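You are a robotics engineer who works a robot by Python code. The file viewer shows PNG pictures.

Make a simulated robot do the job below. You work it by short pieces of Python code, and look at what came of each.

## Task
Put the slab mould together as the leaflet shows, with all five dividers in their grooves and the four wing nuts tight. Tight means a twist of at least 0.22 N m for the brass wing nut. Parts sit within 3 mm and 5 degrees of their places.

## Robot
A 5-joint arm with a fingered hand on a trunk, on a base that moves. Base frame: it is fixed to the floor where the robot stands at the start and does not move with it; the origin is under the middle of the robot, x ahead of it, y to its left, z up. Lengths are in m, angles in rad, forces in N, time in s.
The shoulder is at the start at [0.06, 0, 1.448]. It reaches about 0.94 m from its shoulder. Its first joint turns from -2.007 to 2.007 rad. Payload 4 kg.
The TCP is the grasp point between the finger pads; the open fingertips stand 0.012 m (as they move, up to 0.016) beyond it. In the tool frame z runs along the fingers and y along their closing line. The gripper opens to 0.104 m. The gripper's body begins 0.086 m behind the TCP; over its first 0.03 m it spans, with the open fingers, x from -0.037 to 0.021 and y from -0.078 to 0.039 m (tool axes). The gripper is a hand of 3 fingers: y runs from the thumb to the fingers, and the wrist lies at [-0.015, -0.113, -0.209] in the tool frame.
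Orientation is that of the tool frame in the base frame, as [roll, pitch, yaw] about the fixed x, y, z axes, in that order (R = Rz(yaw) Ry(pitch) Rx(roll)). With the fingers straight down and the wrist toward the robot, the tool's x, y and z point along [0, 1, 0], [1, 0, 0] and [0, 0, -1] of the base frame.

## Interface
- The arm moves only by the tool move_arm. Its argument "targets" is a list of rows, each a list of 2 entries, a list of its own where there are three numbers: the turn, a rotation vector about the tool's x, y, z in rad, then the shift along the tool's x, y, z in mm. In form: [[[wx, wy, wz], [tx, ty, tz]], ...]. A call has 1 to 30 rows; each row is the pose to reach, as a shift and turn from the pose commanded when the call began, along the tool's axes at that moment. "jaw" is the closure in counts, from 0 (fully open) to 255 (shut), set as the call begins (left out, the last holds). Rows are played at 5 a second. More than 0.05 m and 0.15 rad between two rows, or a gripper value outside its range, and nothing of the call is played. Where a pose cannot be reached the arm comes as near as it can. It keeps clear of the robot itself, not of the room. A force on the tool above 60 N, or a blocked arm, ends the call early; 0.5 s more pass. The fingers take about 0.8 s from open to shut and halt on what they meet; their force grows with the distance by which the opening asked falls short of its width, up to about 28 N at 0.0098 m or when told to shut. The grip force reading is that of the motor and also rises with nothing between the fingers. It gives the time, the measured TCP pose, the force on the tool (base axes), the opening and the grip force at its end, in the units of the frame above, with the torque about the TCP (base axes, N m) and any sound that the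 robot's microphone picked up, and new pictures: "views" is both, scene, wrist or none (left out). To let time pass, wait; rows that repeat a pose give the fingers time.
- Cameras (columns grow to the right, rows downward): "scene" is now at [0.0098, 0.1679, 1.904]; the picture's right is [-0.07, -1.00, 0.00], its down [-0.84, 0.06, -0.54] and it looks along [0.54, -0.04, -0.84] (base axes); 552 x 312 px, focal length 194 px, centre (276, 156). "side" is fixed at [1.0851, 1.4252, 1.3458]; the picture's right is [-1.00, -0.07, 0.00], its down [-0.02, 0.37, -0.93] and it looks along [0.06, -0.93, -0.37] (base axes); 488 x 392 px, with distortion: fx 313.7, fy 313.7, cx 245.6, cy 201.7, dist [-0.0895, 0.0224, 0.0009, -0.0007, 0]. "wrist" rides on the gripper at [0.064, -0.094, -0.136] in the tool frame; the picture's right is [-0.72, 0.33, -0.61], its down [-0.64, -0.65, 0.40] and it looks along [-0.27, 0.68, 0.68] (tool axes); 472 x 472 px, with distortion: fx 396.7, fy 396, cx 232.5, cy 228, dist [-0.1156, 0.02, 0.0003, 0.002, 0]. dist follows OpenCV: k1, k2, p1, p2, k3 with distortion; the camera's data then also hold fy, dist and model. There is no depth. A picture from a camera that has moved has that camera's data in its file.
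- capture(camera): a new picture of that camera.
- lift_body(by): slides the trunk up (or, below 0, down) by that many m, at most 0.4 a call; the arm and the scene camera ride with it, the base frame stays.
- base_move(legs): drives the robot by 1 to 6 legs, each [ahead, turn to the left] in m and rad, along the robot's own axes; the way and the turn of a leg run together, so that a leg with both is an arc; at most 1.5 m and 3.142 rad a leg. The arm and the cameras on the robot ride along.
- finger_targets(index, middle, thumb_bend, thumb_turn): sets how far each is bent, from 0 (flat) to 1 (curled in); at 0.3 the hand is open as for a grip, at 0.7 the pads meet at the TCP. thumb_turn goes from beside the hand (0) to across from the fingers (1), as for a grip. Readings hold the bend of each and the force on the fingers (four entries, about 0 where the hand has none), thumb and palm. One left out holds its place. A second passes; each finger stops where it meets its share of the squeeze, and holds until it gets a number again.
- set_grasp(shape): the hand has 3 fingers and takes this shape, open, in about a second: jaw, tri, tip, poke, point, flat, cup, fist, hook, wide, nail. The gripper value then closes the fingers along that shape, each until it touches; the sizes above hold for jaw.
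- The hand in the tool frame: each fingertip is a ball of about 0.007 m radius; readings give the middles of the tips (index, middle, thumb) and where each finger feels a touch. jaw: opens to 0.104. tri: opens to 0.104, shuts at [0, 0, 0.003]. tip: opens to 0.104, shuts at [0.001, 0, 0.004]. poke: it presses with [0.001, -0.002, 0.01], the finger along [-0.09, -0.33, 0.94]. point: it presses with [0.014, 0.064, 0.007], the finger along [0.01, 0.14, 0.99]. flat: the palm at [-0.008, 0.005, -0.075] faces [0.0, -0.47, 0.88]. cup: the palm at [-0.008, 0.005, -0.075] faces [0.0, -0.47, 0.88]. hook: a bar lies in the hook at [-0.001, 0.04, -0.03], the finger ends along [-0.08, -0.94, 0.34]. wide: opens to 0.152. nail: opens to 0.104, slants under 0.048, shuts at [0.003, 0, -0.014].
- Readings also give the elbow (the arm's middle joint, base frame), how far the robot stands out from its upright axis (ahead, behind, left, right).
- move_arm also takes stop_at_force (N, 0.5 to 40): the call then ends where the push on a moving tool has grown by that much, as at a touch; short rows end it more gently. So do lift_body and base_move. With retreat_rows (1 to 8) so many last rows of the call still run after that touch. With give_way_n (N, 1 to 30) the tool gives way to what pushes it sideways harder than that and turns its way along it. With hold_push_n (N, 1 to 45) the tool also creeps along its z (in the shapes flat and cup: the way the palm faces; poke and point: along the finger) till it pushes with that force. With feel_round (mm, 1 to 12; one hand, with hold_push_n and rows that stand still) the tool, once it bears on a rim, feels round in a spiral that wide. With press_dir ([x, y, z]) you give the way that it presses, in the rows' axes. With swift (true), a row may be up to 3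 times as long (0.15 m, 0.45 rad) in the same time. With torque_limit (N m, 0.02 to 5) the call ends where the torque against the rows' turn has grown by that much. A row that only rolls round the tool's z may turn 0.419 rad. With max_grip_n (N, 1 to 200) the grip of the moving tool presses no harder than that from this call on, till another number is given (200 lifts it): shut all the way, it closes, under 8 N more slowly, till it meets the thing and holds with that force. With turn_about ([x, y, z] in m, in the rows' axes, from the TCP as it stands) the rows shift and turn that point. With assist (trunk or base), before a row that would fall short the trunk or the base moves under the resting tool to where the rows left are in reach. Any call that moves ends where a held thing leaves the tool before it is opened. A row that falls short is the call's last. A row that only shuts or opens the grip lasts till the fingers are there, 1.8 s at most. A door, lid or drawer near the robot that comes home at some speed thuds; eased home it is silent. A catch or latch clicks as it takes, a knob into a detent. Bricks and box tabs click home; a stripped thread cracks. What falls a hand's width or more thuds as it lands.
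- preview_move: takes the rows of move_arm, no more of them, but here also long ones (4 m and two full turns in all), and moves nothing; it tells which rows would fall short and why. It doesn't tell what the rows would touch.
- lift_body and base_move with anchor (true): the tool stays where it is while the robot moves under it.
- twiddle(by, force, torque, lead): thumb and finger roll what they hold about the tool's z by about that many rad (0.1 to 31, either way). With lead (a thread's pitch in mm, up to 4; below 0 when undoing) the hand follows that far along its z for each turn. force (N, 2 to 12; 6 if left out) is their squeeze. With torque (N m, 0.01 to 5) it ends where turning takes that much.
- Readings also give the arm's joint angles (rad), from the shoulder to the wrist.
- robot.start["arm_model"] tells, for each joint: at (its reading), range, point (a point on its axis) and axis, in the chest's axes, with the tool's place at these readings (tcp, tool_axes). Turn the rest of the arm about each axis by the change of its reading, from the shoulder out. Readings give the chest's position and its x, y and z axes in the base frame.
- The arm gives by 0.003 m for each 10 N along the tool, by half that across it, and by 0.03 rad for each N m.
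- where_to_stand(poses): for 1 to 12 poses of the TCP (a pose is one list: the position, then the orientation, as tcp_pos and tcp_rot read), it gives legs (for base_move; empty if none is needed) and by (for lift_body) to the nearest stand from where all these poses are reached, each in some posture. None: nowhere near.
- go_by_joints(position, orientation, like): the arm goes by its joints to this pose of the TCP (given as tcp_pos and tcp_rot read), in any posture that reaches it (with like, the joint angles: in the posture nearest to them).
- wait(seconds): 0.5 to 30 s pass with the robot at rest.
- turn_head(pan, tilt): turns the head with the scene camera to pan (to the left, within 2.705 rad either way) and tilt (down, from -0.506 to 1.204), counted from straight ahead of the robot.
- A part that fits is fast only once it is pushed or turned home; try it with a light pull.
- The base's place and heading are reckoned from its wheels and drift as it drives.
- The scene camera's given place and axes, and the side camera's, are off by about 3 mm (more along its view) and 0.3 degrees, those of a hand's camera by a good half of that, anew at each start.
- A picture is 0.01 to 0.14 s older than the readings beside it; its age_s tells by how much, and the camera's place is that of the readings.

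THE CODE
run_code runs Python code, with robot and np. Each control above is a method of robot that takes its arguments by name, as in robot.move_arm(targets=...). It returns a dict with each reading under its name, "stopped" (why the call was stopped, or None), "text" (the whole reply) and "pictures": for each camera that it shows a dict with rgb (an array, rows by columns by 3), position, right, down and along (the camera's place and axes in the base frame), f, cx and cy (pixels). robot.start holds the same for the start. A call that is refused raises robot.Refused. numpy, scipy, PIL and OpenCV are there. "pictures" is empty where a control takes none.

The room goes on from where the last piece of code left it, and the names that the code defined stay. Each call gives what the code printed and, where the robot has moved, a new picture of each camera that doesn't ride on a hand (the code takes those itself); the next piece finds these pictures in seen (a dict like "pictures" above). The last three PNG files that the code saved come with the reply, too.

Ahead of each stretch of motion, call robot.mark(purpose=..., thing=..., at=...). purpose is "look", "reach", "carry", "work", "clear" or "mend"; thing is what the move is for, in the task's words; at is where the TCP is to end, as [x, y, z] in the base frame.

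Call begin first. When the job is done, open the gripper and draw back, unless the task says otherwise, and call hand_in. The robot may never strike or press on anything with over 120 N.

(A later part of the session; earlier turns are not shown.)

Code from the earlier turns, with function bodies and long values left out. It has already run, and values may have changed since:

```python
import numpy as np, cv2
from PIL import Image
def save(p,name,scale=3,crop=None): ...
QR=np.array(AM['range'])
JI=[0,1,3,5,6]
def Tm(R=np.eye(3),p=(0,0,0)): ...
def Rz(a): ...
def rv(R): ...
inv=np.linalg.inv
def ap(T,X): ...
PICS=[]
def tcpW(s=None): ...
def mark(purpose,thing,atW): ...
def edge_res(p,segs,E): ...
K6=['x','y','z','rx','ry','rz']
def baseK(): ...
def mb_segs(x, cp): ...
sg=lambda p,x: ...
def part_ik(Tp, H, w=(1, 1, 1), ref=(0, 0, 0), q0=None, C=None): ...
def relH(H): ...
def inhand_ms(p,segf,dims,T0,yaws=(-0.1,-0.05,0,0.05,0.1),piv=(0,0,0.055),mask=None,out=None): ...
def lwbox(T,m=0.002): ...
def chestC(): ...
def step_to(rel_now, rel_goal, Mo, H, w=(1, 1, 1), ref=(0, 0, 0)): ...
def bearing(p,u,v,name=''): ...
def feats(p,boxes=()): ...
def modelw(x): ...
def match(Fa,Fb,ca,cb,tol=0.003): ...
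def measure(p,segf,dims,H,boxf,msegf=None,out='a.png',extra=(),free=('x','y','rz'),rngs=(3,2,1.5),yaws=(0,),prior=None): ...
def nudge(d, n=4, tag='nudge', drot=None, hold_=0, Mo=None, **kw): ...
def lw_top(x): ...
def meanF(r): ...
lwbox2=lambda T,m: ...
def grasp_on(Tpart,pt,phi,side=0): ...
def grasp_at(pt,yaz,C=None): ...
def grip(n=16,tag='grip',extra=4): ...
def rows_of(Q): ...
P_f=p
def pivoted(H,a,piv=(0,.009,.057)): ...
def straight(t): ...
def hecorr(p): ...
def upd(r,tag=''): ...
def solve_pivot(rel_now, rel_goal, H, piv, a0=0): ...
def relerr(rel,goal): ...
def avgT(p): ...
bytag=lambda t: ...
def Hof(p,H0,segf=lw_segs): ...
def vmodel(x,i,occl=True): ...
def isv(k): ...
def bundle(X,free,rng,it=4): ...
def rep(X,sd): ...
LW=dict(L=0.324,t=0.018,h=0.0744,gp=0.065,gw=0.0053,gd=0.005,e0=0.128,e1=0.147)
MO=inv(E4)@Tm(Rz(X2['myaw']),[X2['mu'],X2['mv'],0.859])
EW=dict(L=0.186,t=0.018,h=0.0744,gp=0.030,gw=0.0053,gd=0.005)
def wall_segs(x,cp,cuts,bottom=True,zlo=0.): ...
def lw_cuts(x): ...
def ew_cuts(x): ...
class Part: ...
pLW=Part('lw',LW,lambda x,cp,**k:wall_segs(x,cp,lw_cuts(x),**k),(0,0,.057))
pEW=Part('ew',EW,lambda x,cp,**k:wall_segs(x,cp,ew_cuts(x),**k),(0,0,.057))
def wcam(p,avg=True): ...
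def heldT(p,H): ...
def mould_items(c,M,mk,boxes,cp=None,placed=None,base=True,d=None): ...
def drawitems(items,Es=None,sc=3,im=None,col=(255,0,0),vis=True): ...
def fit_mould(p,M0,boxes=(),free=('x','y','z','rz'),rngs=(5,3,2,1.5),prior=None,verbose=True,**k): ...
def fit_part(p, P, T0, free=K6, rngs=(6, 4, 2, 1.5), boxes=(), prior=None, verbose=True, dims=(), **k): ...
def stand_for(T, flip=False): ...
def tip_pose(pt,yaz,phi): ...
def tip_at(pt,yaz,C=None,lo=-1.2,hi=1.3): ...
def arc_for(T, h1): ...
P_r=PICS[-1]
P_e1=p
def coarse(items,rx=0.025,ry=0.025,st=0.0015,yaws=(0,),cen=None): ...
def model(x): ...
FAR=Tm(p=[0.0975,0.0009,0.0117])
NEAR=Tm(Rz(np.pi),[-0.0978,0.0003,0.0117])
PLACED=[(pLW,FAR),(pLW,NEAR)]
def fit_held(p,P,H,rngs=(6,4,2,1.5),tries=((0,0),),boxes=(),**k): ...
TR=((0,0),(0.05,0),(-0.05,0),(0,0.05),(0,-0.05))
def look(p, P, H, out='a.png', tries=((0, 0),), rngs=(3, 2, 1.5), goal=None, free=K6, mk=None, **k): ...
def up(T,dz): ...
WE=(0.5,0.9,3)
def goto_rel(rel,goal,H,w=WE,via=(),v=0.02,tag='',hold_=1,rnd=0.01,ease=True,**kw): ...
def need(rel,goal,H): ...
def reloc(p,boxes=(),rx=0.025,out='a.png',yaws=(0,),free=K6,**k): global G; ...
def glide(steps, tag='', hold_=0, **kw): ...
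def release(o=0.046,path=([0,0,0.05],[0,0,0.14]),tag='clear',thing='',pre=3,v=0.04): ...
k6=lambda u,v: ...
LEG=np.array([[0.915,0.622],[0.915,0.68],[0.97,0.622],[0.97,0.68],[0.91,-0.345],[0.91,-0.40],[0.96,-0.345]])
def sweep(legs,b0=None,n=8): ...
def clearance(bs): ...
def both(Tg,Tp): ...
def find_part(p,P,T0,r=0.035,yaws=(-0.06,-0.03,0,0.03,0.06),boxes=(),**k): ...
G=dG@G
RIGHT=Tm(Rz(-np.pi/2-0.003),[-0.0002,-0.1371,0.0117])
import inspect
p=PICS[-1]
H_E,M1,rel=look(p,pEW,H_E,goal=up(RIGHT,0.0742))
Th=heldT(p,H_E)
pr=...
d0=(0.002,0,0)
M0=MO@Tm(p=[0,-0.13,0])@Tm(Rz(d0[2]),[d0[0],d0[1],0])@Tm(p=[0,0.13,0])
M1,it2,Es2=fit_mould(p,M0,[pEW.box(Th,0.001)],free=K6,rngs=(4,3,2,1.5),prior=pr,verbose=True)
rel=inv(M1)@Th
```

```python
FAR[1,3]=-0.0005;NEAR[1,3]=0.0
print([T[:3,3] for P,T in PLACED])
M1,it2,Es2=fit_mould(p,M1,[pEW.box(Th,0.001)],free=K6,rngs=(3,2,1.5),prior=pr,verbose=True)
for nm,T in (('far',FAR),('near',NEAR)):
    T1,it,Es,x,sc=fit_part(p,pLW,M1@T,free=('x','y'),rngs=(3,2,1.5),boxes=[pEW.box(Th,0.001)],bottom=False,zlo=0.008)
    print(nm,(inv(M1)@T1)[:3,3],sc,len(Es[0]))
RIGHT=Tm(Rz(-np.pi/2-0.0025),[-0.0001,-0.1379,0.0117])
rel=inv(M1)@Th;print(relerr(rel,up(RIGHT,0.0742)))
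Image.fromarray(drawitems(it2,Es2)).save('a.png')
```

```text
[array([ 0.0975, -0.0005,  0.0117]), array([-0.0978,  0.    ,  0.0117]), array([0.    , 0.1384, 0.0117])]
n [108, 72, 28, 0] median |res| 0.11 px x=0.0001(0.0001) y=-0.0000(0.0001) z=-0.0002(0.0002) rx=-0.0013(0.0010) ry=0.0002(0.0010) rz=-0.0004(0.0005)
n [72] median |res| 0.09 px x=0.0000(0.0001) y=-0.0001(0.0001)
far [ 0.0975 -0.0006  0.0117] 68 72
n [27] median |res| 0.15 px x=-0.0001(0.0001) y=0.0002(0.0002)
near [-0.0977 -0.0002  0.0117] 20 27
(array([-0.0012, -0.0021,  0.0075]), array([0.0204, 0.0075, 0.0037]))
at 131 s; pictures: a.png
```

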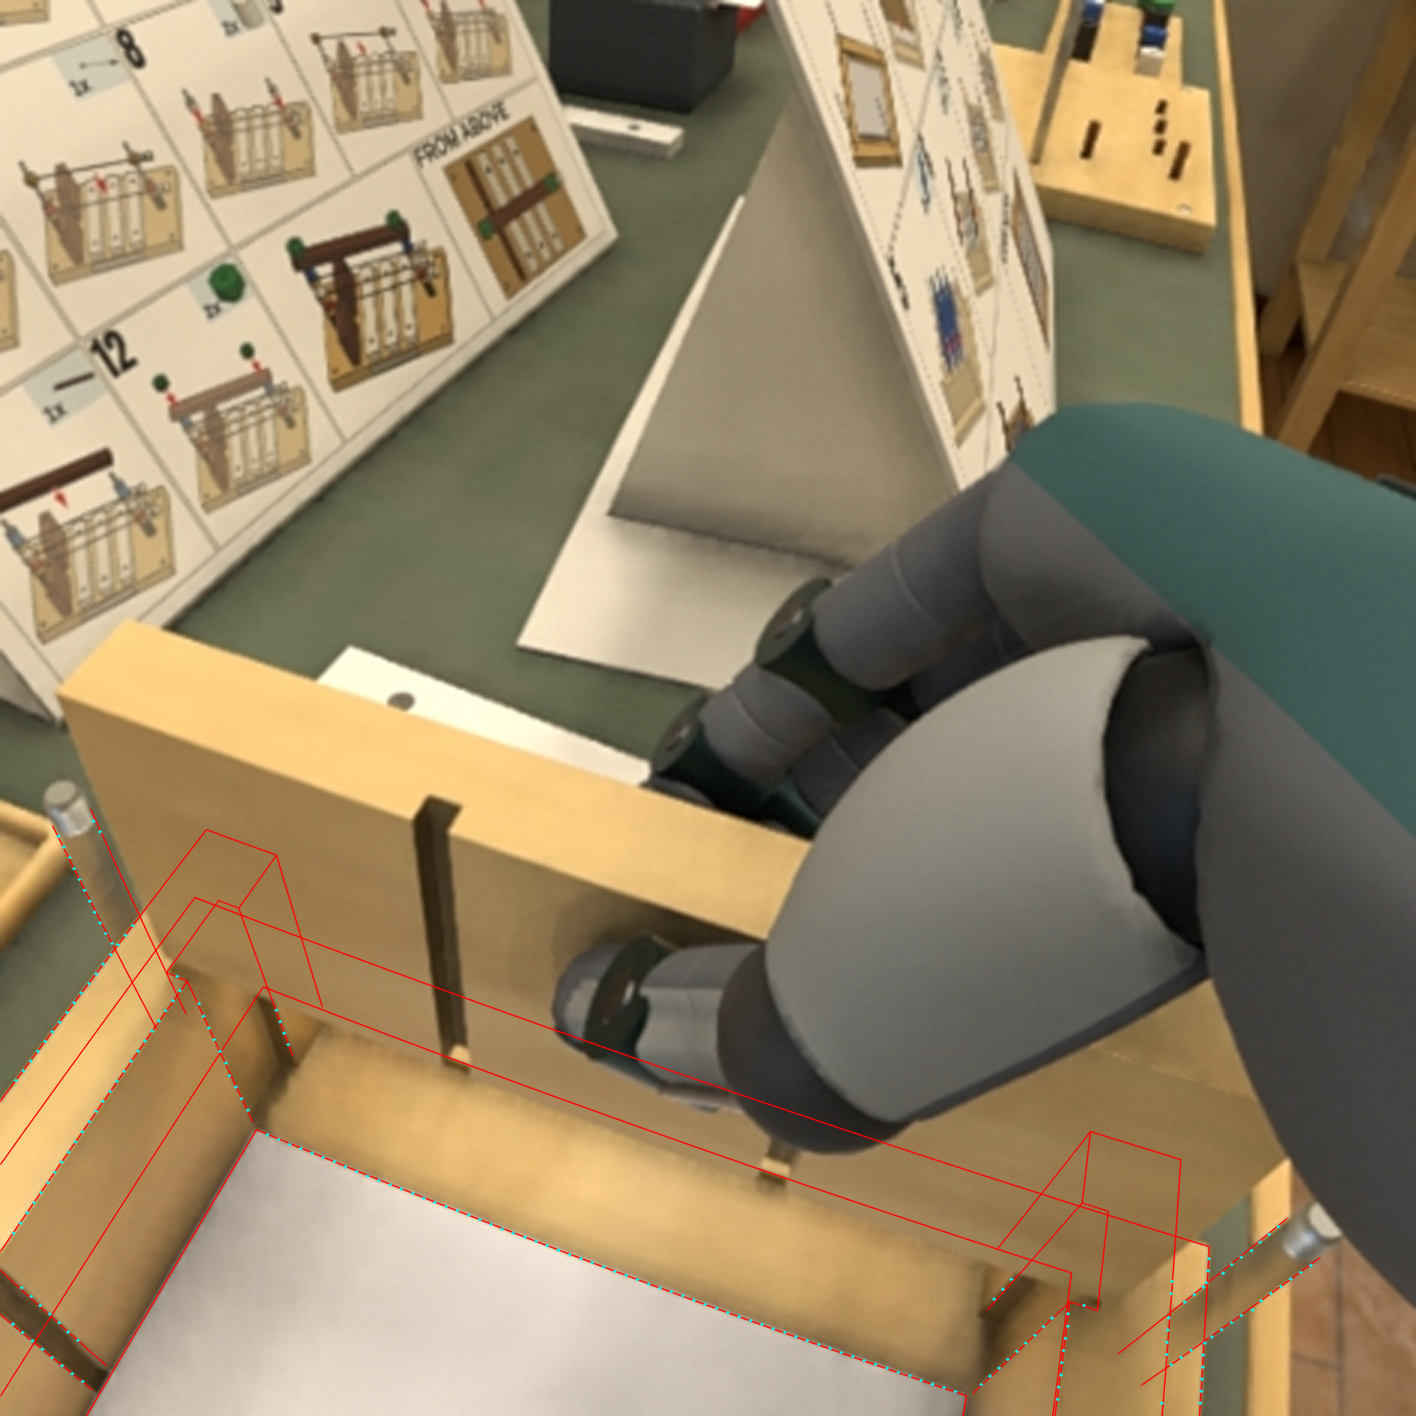

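```python
def tie(p,M1,z=0.08):
    # re-tie the odometry to the mould, exact under the hand
    global G
    d=inv(MO)@M1;pt=ap(inv(M1),tcpW(p['st'])[:3,3]);pt[2]=z;R=Rz(-rv(d[:3,:3])[2]);t=ap(MO,pt)-R@ap(M1,pt);t[2]=0;G=Tm(R,t)@G
    for q_ in PICS:
        if q_['epoch']==p['epoch']: q_['G']=G.copy()
def best_mould(p,boxes,starts=((0,0,0),(0.0015,0,0),(-0.0015,0,0),(0,0.0015,0),(0,-0.0015,0),(0,0,0.008),(0,0,-0.008)),**k):
    best=None;pt=ap(inv(MO),tcpW(p['st'])[:3,3])*[1,1,0]
    for d0 in starts:
        M0=MO@Tm(p=pt)@Tm(Rz(d0[2]),[d0[0],d0[1],0])@Tm(p=-pt)
        M1,it2,Es2=fit_mould(p,M0,boxes,free=K6,rngs=(4,3,2,1.5),prior=dict(x=(0,.005),y=(0,.005),rz=(0,.02),rx=(0,.003),ry=(0,.003)),verbose=False,**k)
        res=np.concatenate([edge_res(c,S,E) for (c,S,m),E in zip(it2,Es2)]);sc=(np.abs(res)<0.3).sum()
        if best is None or sc>best[0]: best=(sc,M1,it2,Es2,res)
    sc,M1,it2,Es2,res=best;d=inv(MO)@M1
    print('mould: n',[len(E) for E in Es2],'score',sc,'med %.2f'%np.median(np.abs(res)),'moved',d[:3,3],rv(d[:3,:3]))
    return M1,it2,Es2
def look(p,P,H,out='a.png',tries=((0,0),),goal=None,mk=None,**k):
    H2,it,Es=fit_held(p,P,H,tries=tries,**k);Th=heldT(p,H2)
    M1,it2,Es2=best_mould(p,[P.box(Th,0.001)],**(mk or {}));rel=inv(M1)@Th
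    a=P.d['L']/2;print('ends',ap(rel,[[0,a,0],[0,-a,0]]).ravel(),'err',*(relerr(rel,goal) if goal is not None else ()))
    Image.fromarray(drawitems(it,Es,im=drawitems(it2,Es2),col=(0,0,255))).save(out)
    tie(p,M1)
    return H2,M1,rel
tie(p,M1)
r=goto_rel(rel,up(RIGHT,0.0782),H_E,tag='ew2 fine')
p=PICS[-1]
H_E,M1,rel=look(p,pEW,H_E,goal=up(RIGHT,0.0742))
```

```text
left over [0.0269 0.0063 0.001 ]
t 131.8 stop None | tcpW [ 1.0431 -0.0092  1.008 ] y [-0.0415 -0.9991  0.0053] z [ 0.5852 -0.0286 -0.8104] | F [-0.3152 -0.4697 -2.5   ] M [ 0.0156 -0.0275  0.02  ] open 0.0133 grip 16.3 | q [ 0.824  0.878  1.936 -0.541  0.873] base [ 0.5977  0.4684 -0.1266] chest z 1.3036
   >> ['touch: [[0.0044, 0.0081, 0.0031], [-0.0114, 0.0082, 0.0032], [-0.0005, -0.0104, 0.0024]]', "joints allow a turn about the tool's z of: [0.0, 0.0]"]
held: score 166 of 209 turn in hand [-0.0034 -0.      0.0003] grip point [ 0.0018 -0.0019  0.0023]
mould: n [103, 76, 27, 0] score 173 med 0.12 moved [ 0.001  -0.0012 -0.0002] [-0.0058 -0.0001 -0.0014]
ends [ 0.093  -0.1371  0.0921 -0.0929 -0.1369  0.0875] err [-0.0009  0.0002  0.0039] [0.0249 0.0058 0.0013]
at 132 s; pictures: scene, side, a.png
```

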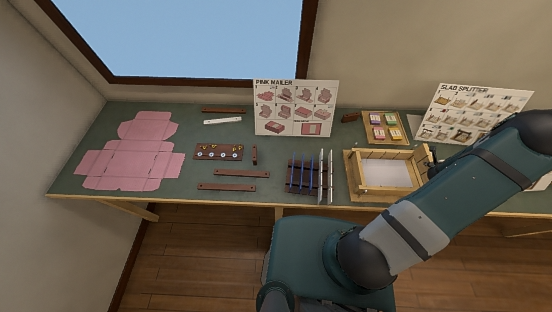

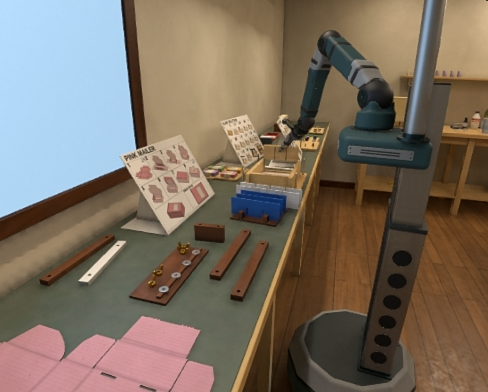

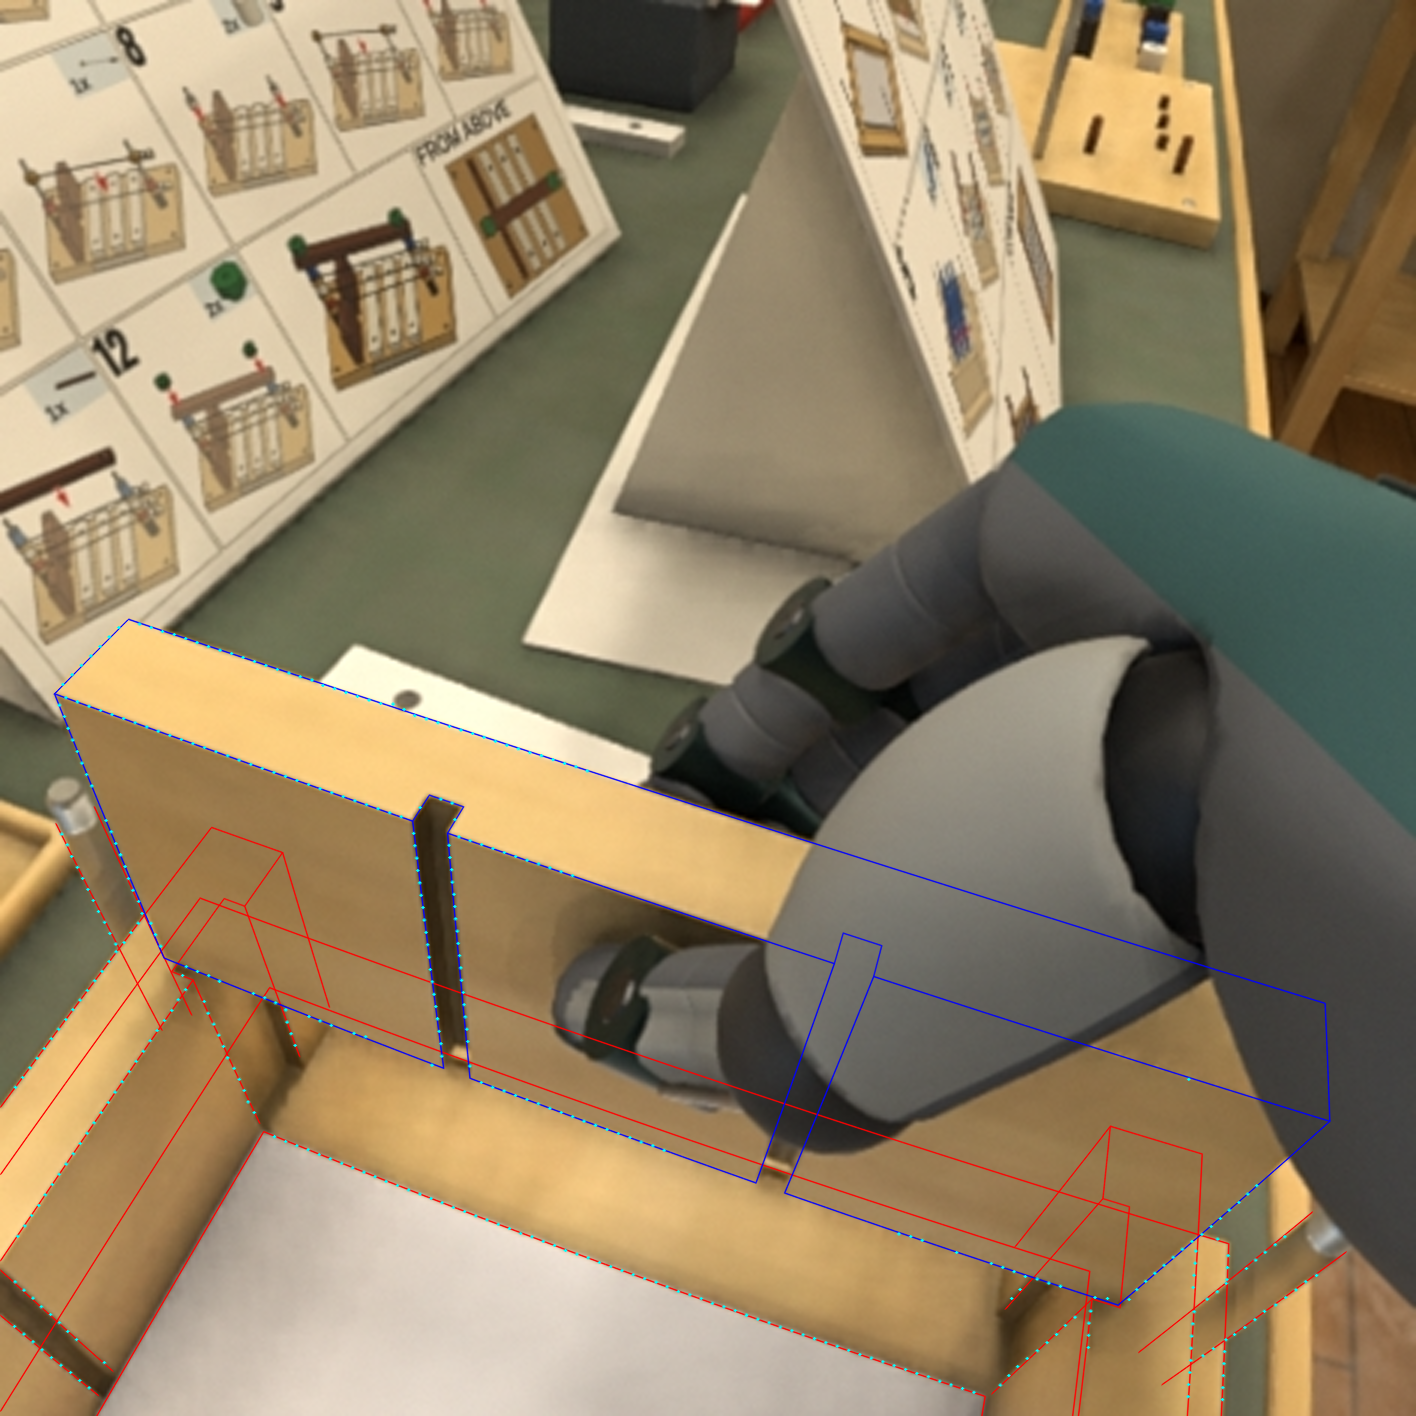

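```python
r=glide([([0,-0.0009,-0.0008],2),([0,-0.0009,-0.020],9)],tag='ew2 enter',stop_at_force=3)
p=PICS[-1]
H_E,M1,rel=look(p,pEW,H_E,goal=RIGHT)
```

```text
t 134.3 stop None | tcpW [ 1.0412 -0.0111  0.9868] y [-0.0401 -0.9992  0.0053] z [ 0.5853 -0.0278 -0.8104] | F [-0.6452  1.1974 -2.4   ] M [-0.0353  0.0236 -0.01  ] open 0.0133 grip 15.4 | q [ 0.826  0.932  1.908 -0.567  0.871] base [ 0.5962  0.4686 -0.1253] chest z 1.3036
   >> ['touch: [[0.005, 0.0084, 0.0038], [-0.0111, 0.0083, 0.0022], [0.0003, -0.0105, 0.0033]]', "joints allow a turn about the tool's z of: [0.0, 0.0]"]
held: score 172 of 206 turn in hand [0.0087 0.0071 0.0051] grip point [ 0.0017 -0.0019  0.0023]
mould: n [106, 53, 31, 0] score 149 med 0.16 moved [ 0.0003 -0.0002  0.0008] [-0.0008  0.0025  0.0012]
ends [ 0.0933 -0.1383  0.0727 -0.0926 -0.1388  0.0659] err [0.0007 0.0004 0.0576] [0.0368 0.0085 0.0054]
at 134 s; pictures: scene, side, a.png
```

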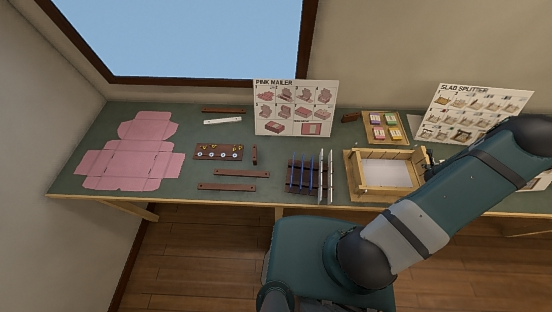

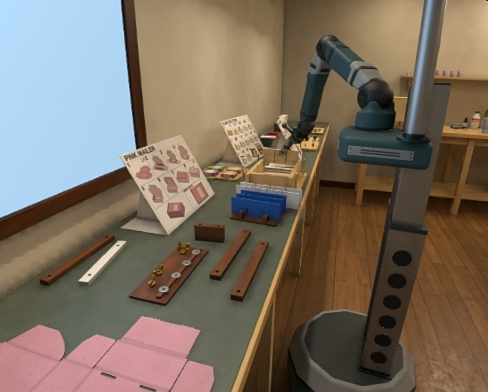

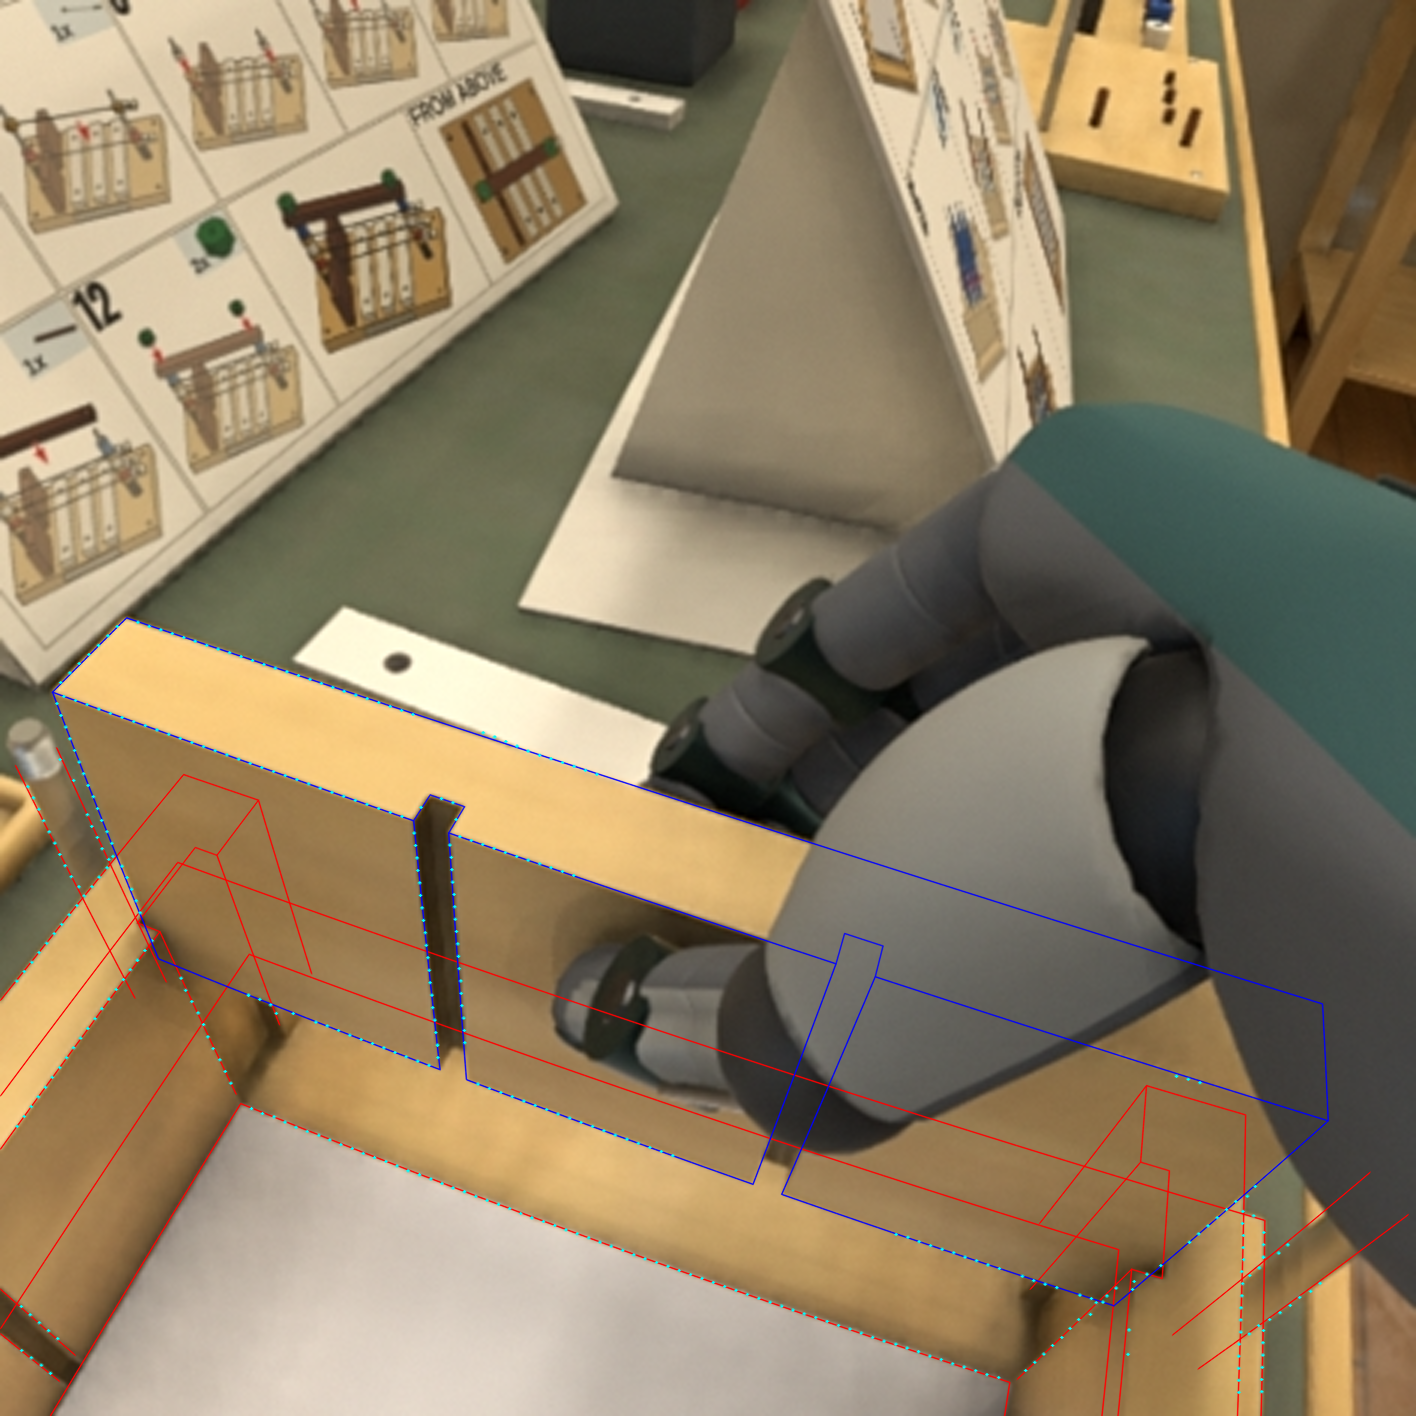

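```python
r=glide([([0.0012,0.0003,-0.030],7),([0.0018,0.0003,-0.050],5),([0.0018,0.0003,-0.061],6)],tag='ew2 seat',stop_at_force=5)
p=PICS[-1]
H_E,M1,rel=look(p,pEW,H_E,goal=RIGHT,tries=TR)
```

```text
t 138.7 stop stopped in row 18: the force on the tool changed by as much as was asked; the commanded pose now lies on the row's line, as far along as the tool got | tcpW [ 1.0435 -0.0106  0.9296] y [-0.0432 -0.9991  0.0037] z [ 0.5852 -0.0283 -0.8104] | F [-1.7051  0.3776 -1.3   ] M [0.0021 0.0412 0.    ] open 0.0132 grip 15.6 | q [ 0.824  1.093  1.817 -0.639  0.874] base [ 0.5962  0.4693 -0.1265] chest z 1.3035
   >> ['touch: [[0.0071, 0.0063, 0.0039], [-0.0123, 0.0075, 0.004], [0.001, -0.0115, 0.0033]]', "joints allow a turn about the tool's z of: [0.0, 0.0]", "stopped in row 18: the force on the tool changed by as much as was asked; the commanded pose now lies on the row's line, as far along as the tool got"]
held: score 161 of 194 turn in hand [-0.0338 -0.0172 -0.0008] grip point [ 0.0024 -0.0016  0.003 ]
mould: n [94, 49, 16, 0] score 117 med 0.09 moved [-0.0004 -0.0001  0.0015] [-0.0026 -0.0011  0.002 ]
ends [ 0.0941 -0.1396  0.0106 -0.0919 -0.1395  0.0106] err [ 0.0017  0.0012 -0.0011] [-0.0003 -0.0066  0.0018]
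at 139 s; pictures: scene, side, a.png
```

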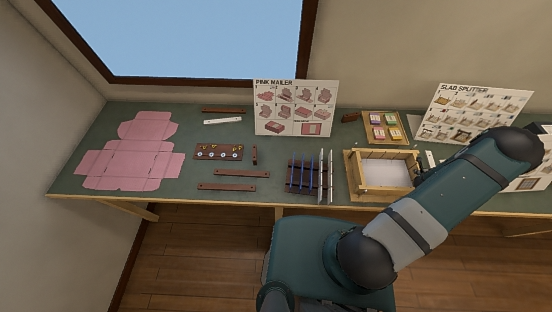

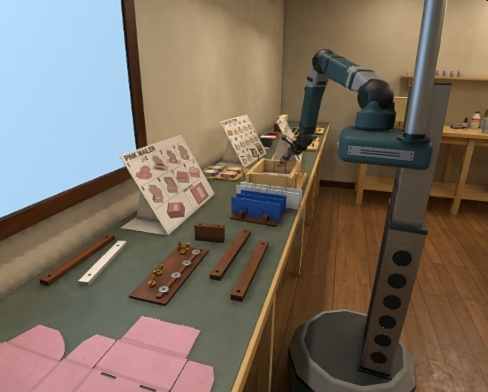

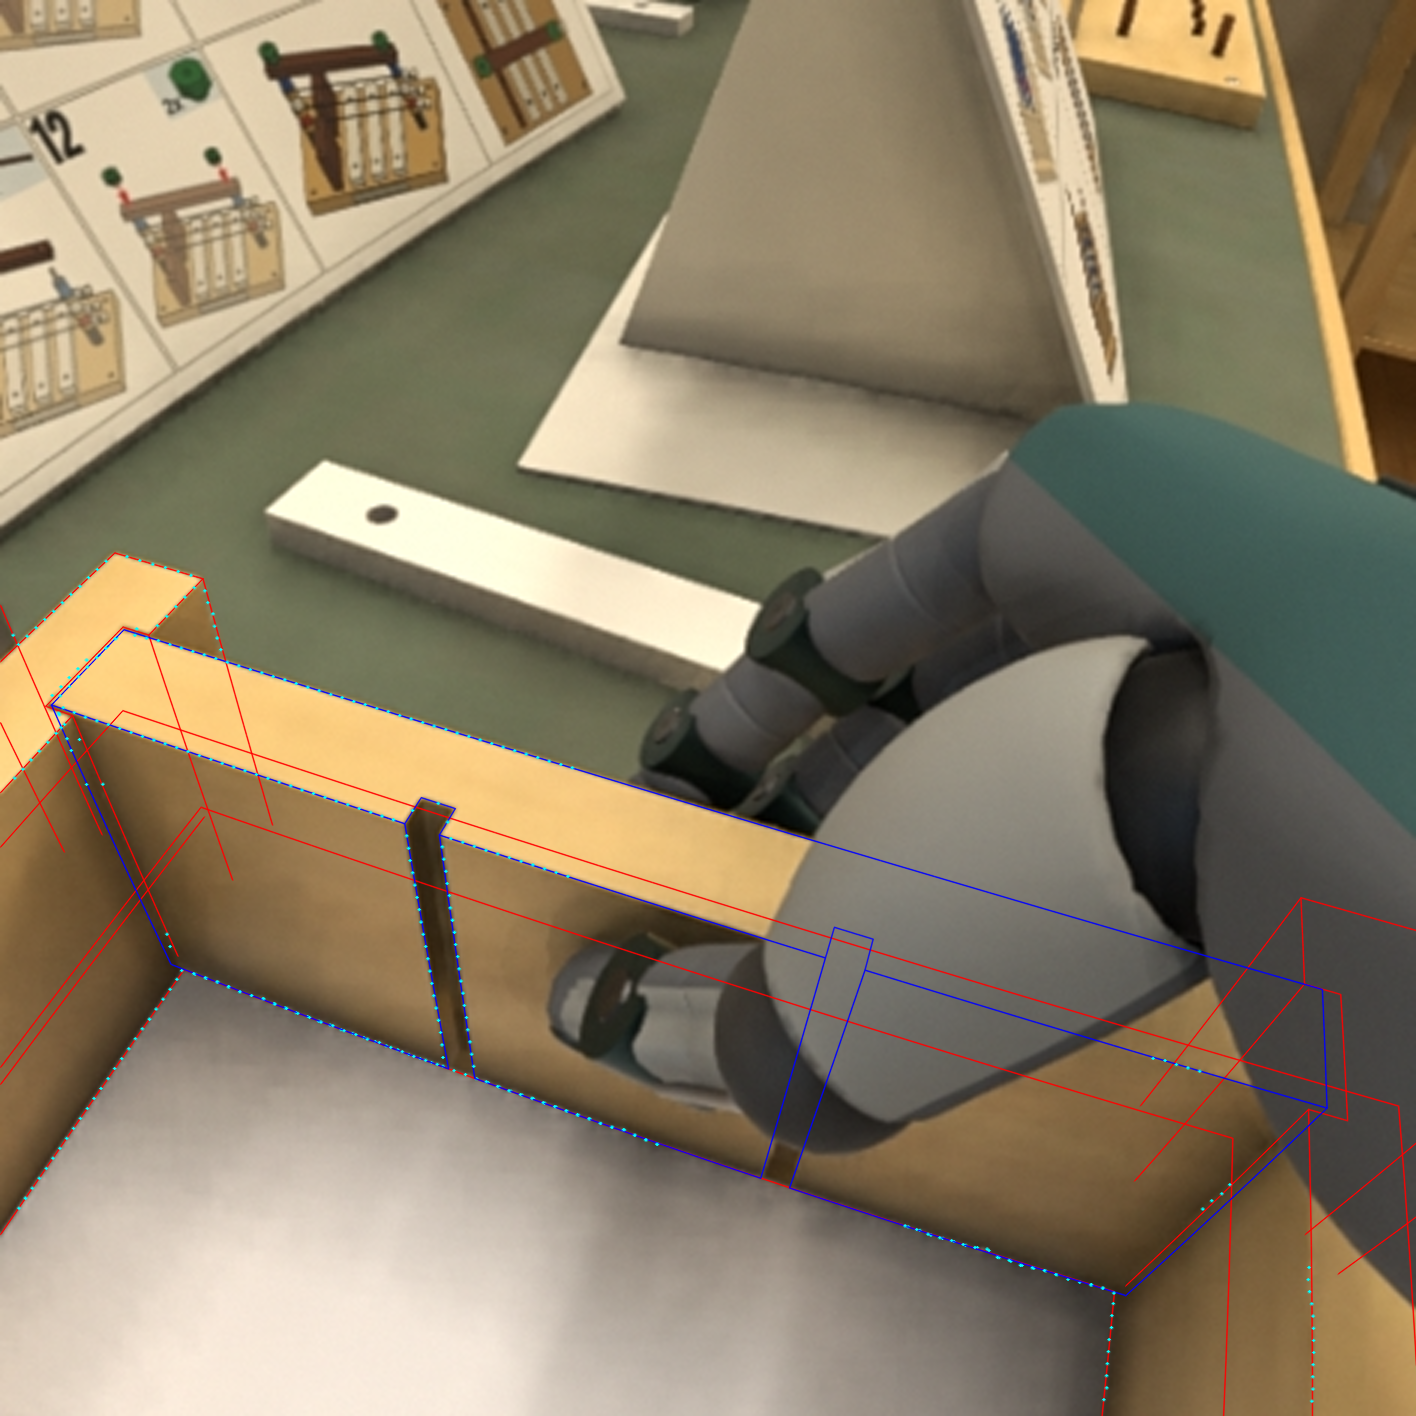

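```python
save(P_r,'a.png');save(P_f,'b.png');save(P_e1,'c.png')
print(LEG,WE,TR,QR,JI)
```

```text
[[ 0.915  0.622]
 [ 0.915  0.68 ]
 [ 0.97   0.622]
 [ 0.97   0.68 ]
 [ 0.91  -0.345]
 [ 0.91  -0.4  ]
 [ 0.96  -0.345]] (0.5, 0.9, 3) ((0, 0), (0.05, 0), (-0.05, 0), (0, 0.05), (0, -0.05)) [[-1.9548  1.9548]
 [-0.3142  2.7053]
 [ 0.      0.    ]
 [ 0.0349  2.5656]
 [ 0.      0.    ]
 [-2.0071  2.0071]
 [-3.002   3.002 ]] [0, 1, 3, 5, 6]
at 139 s; pictures: a.png, b.png, c.png
```

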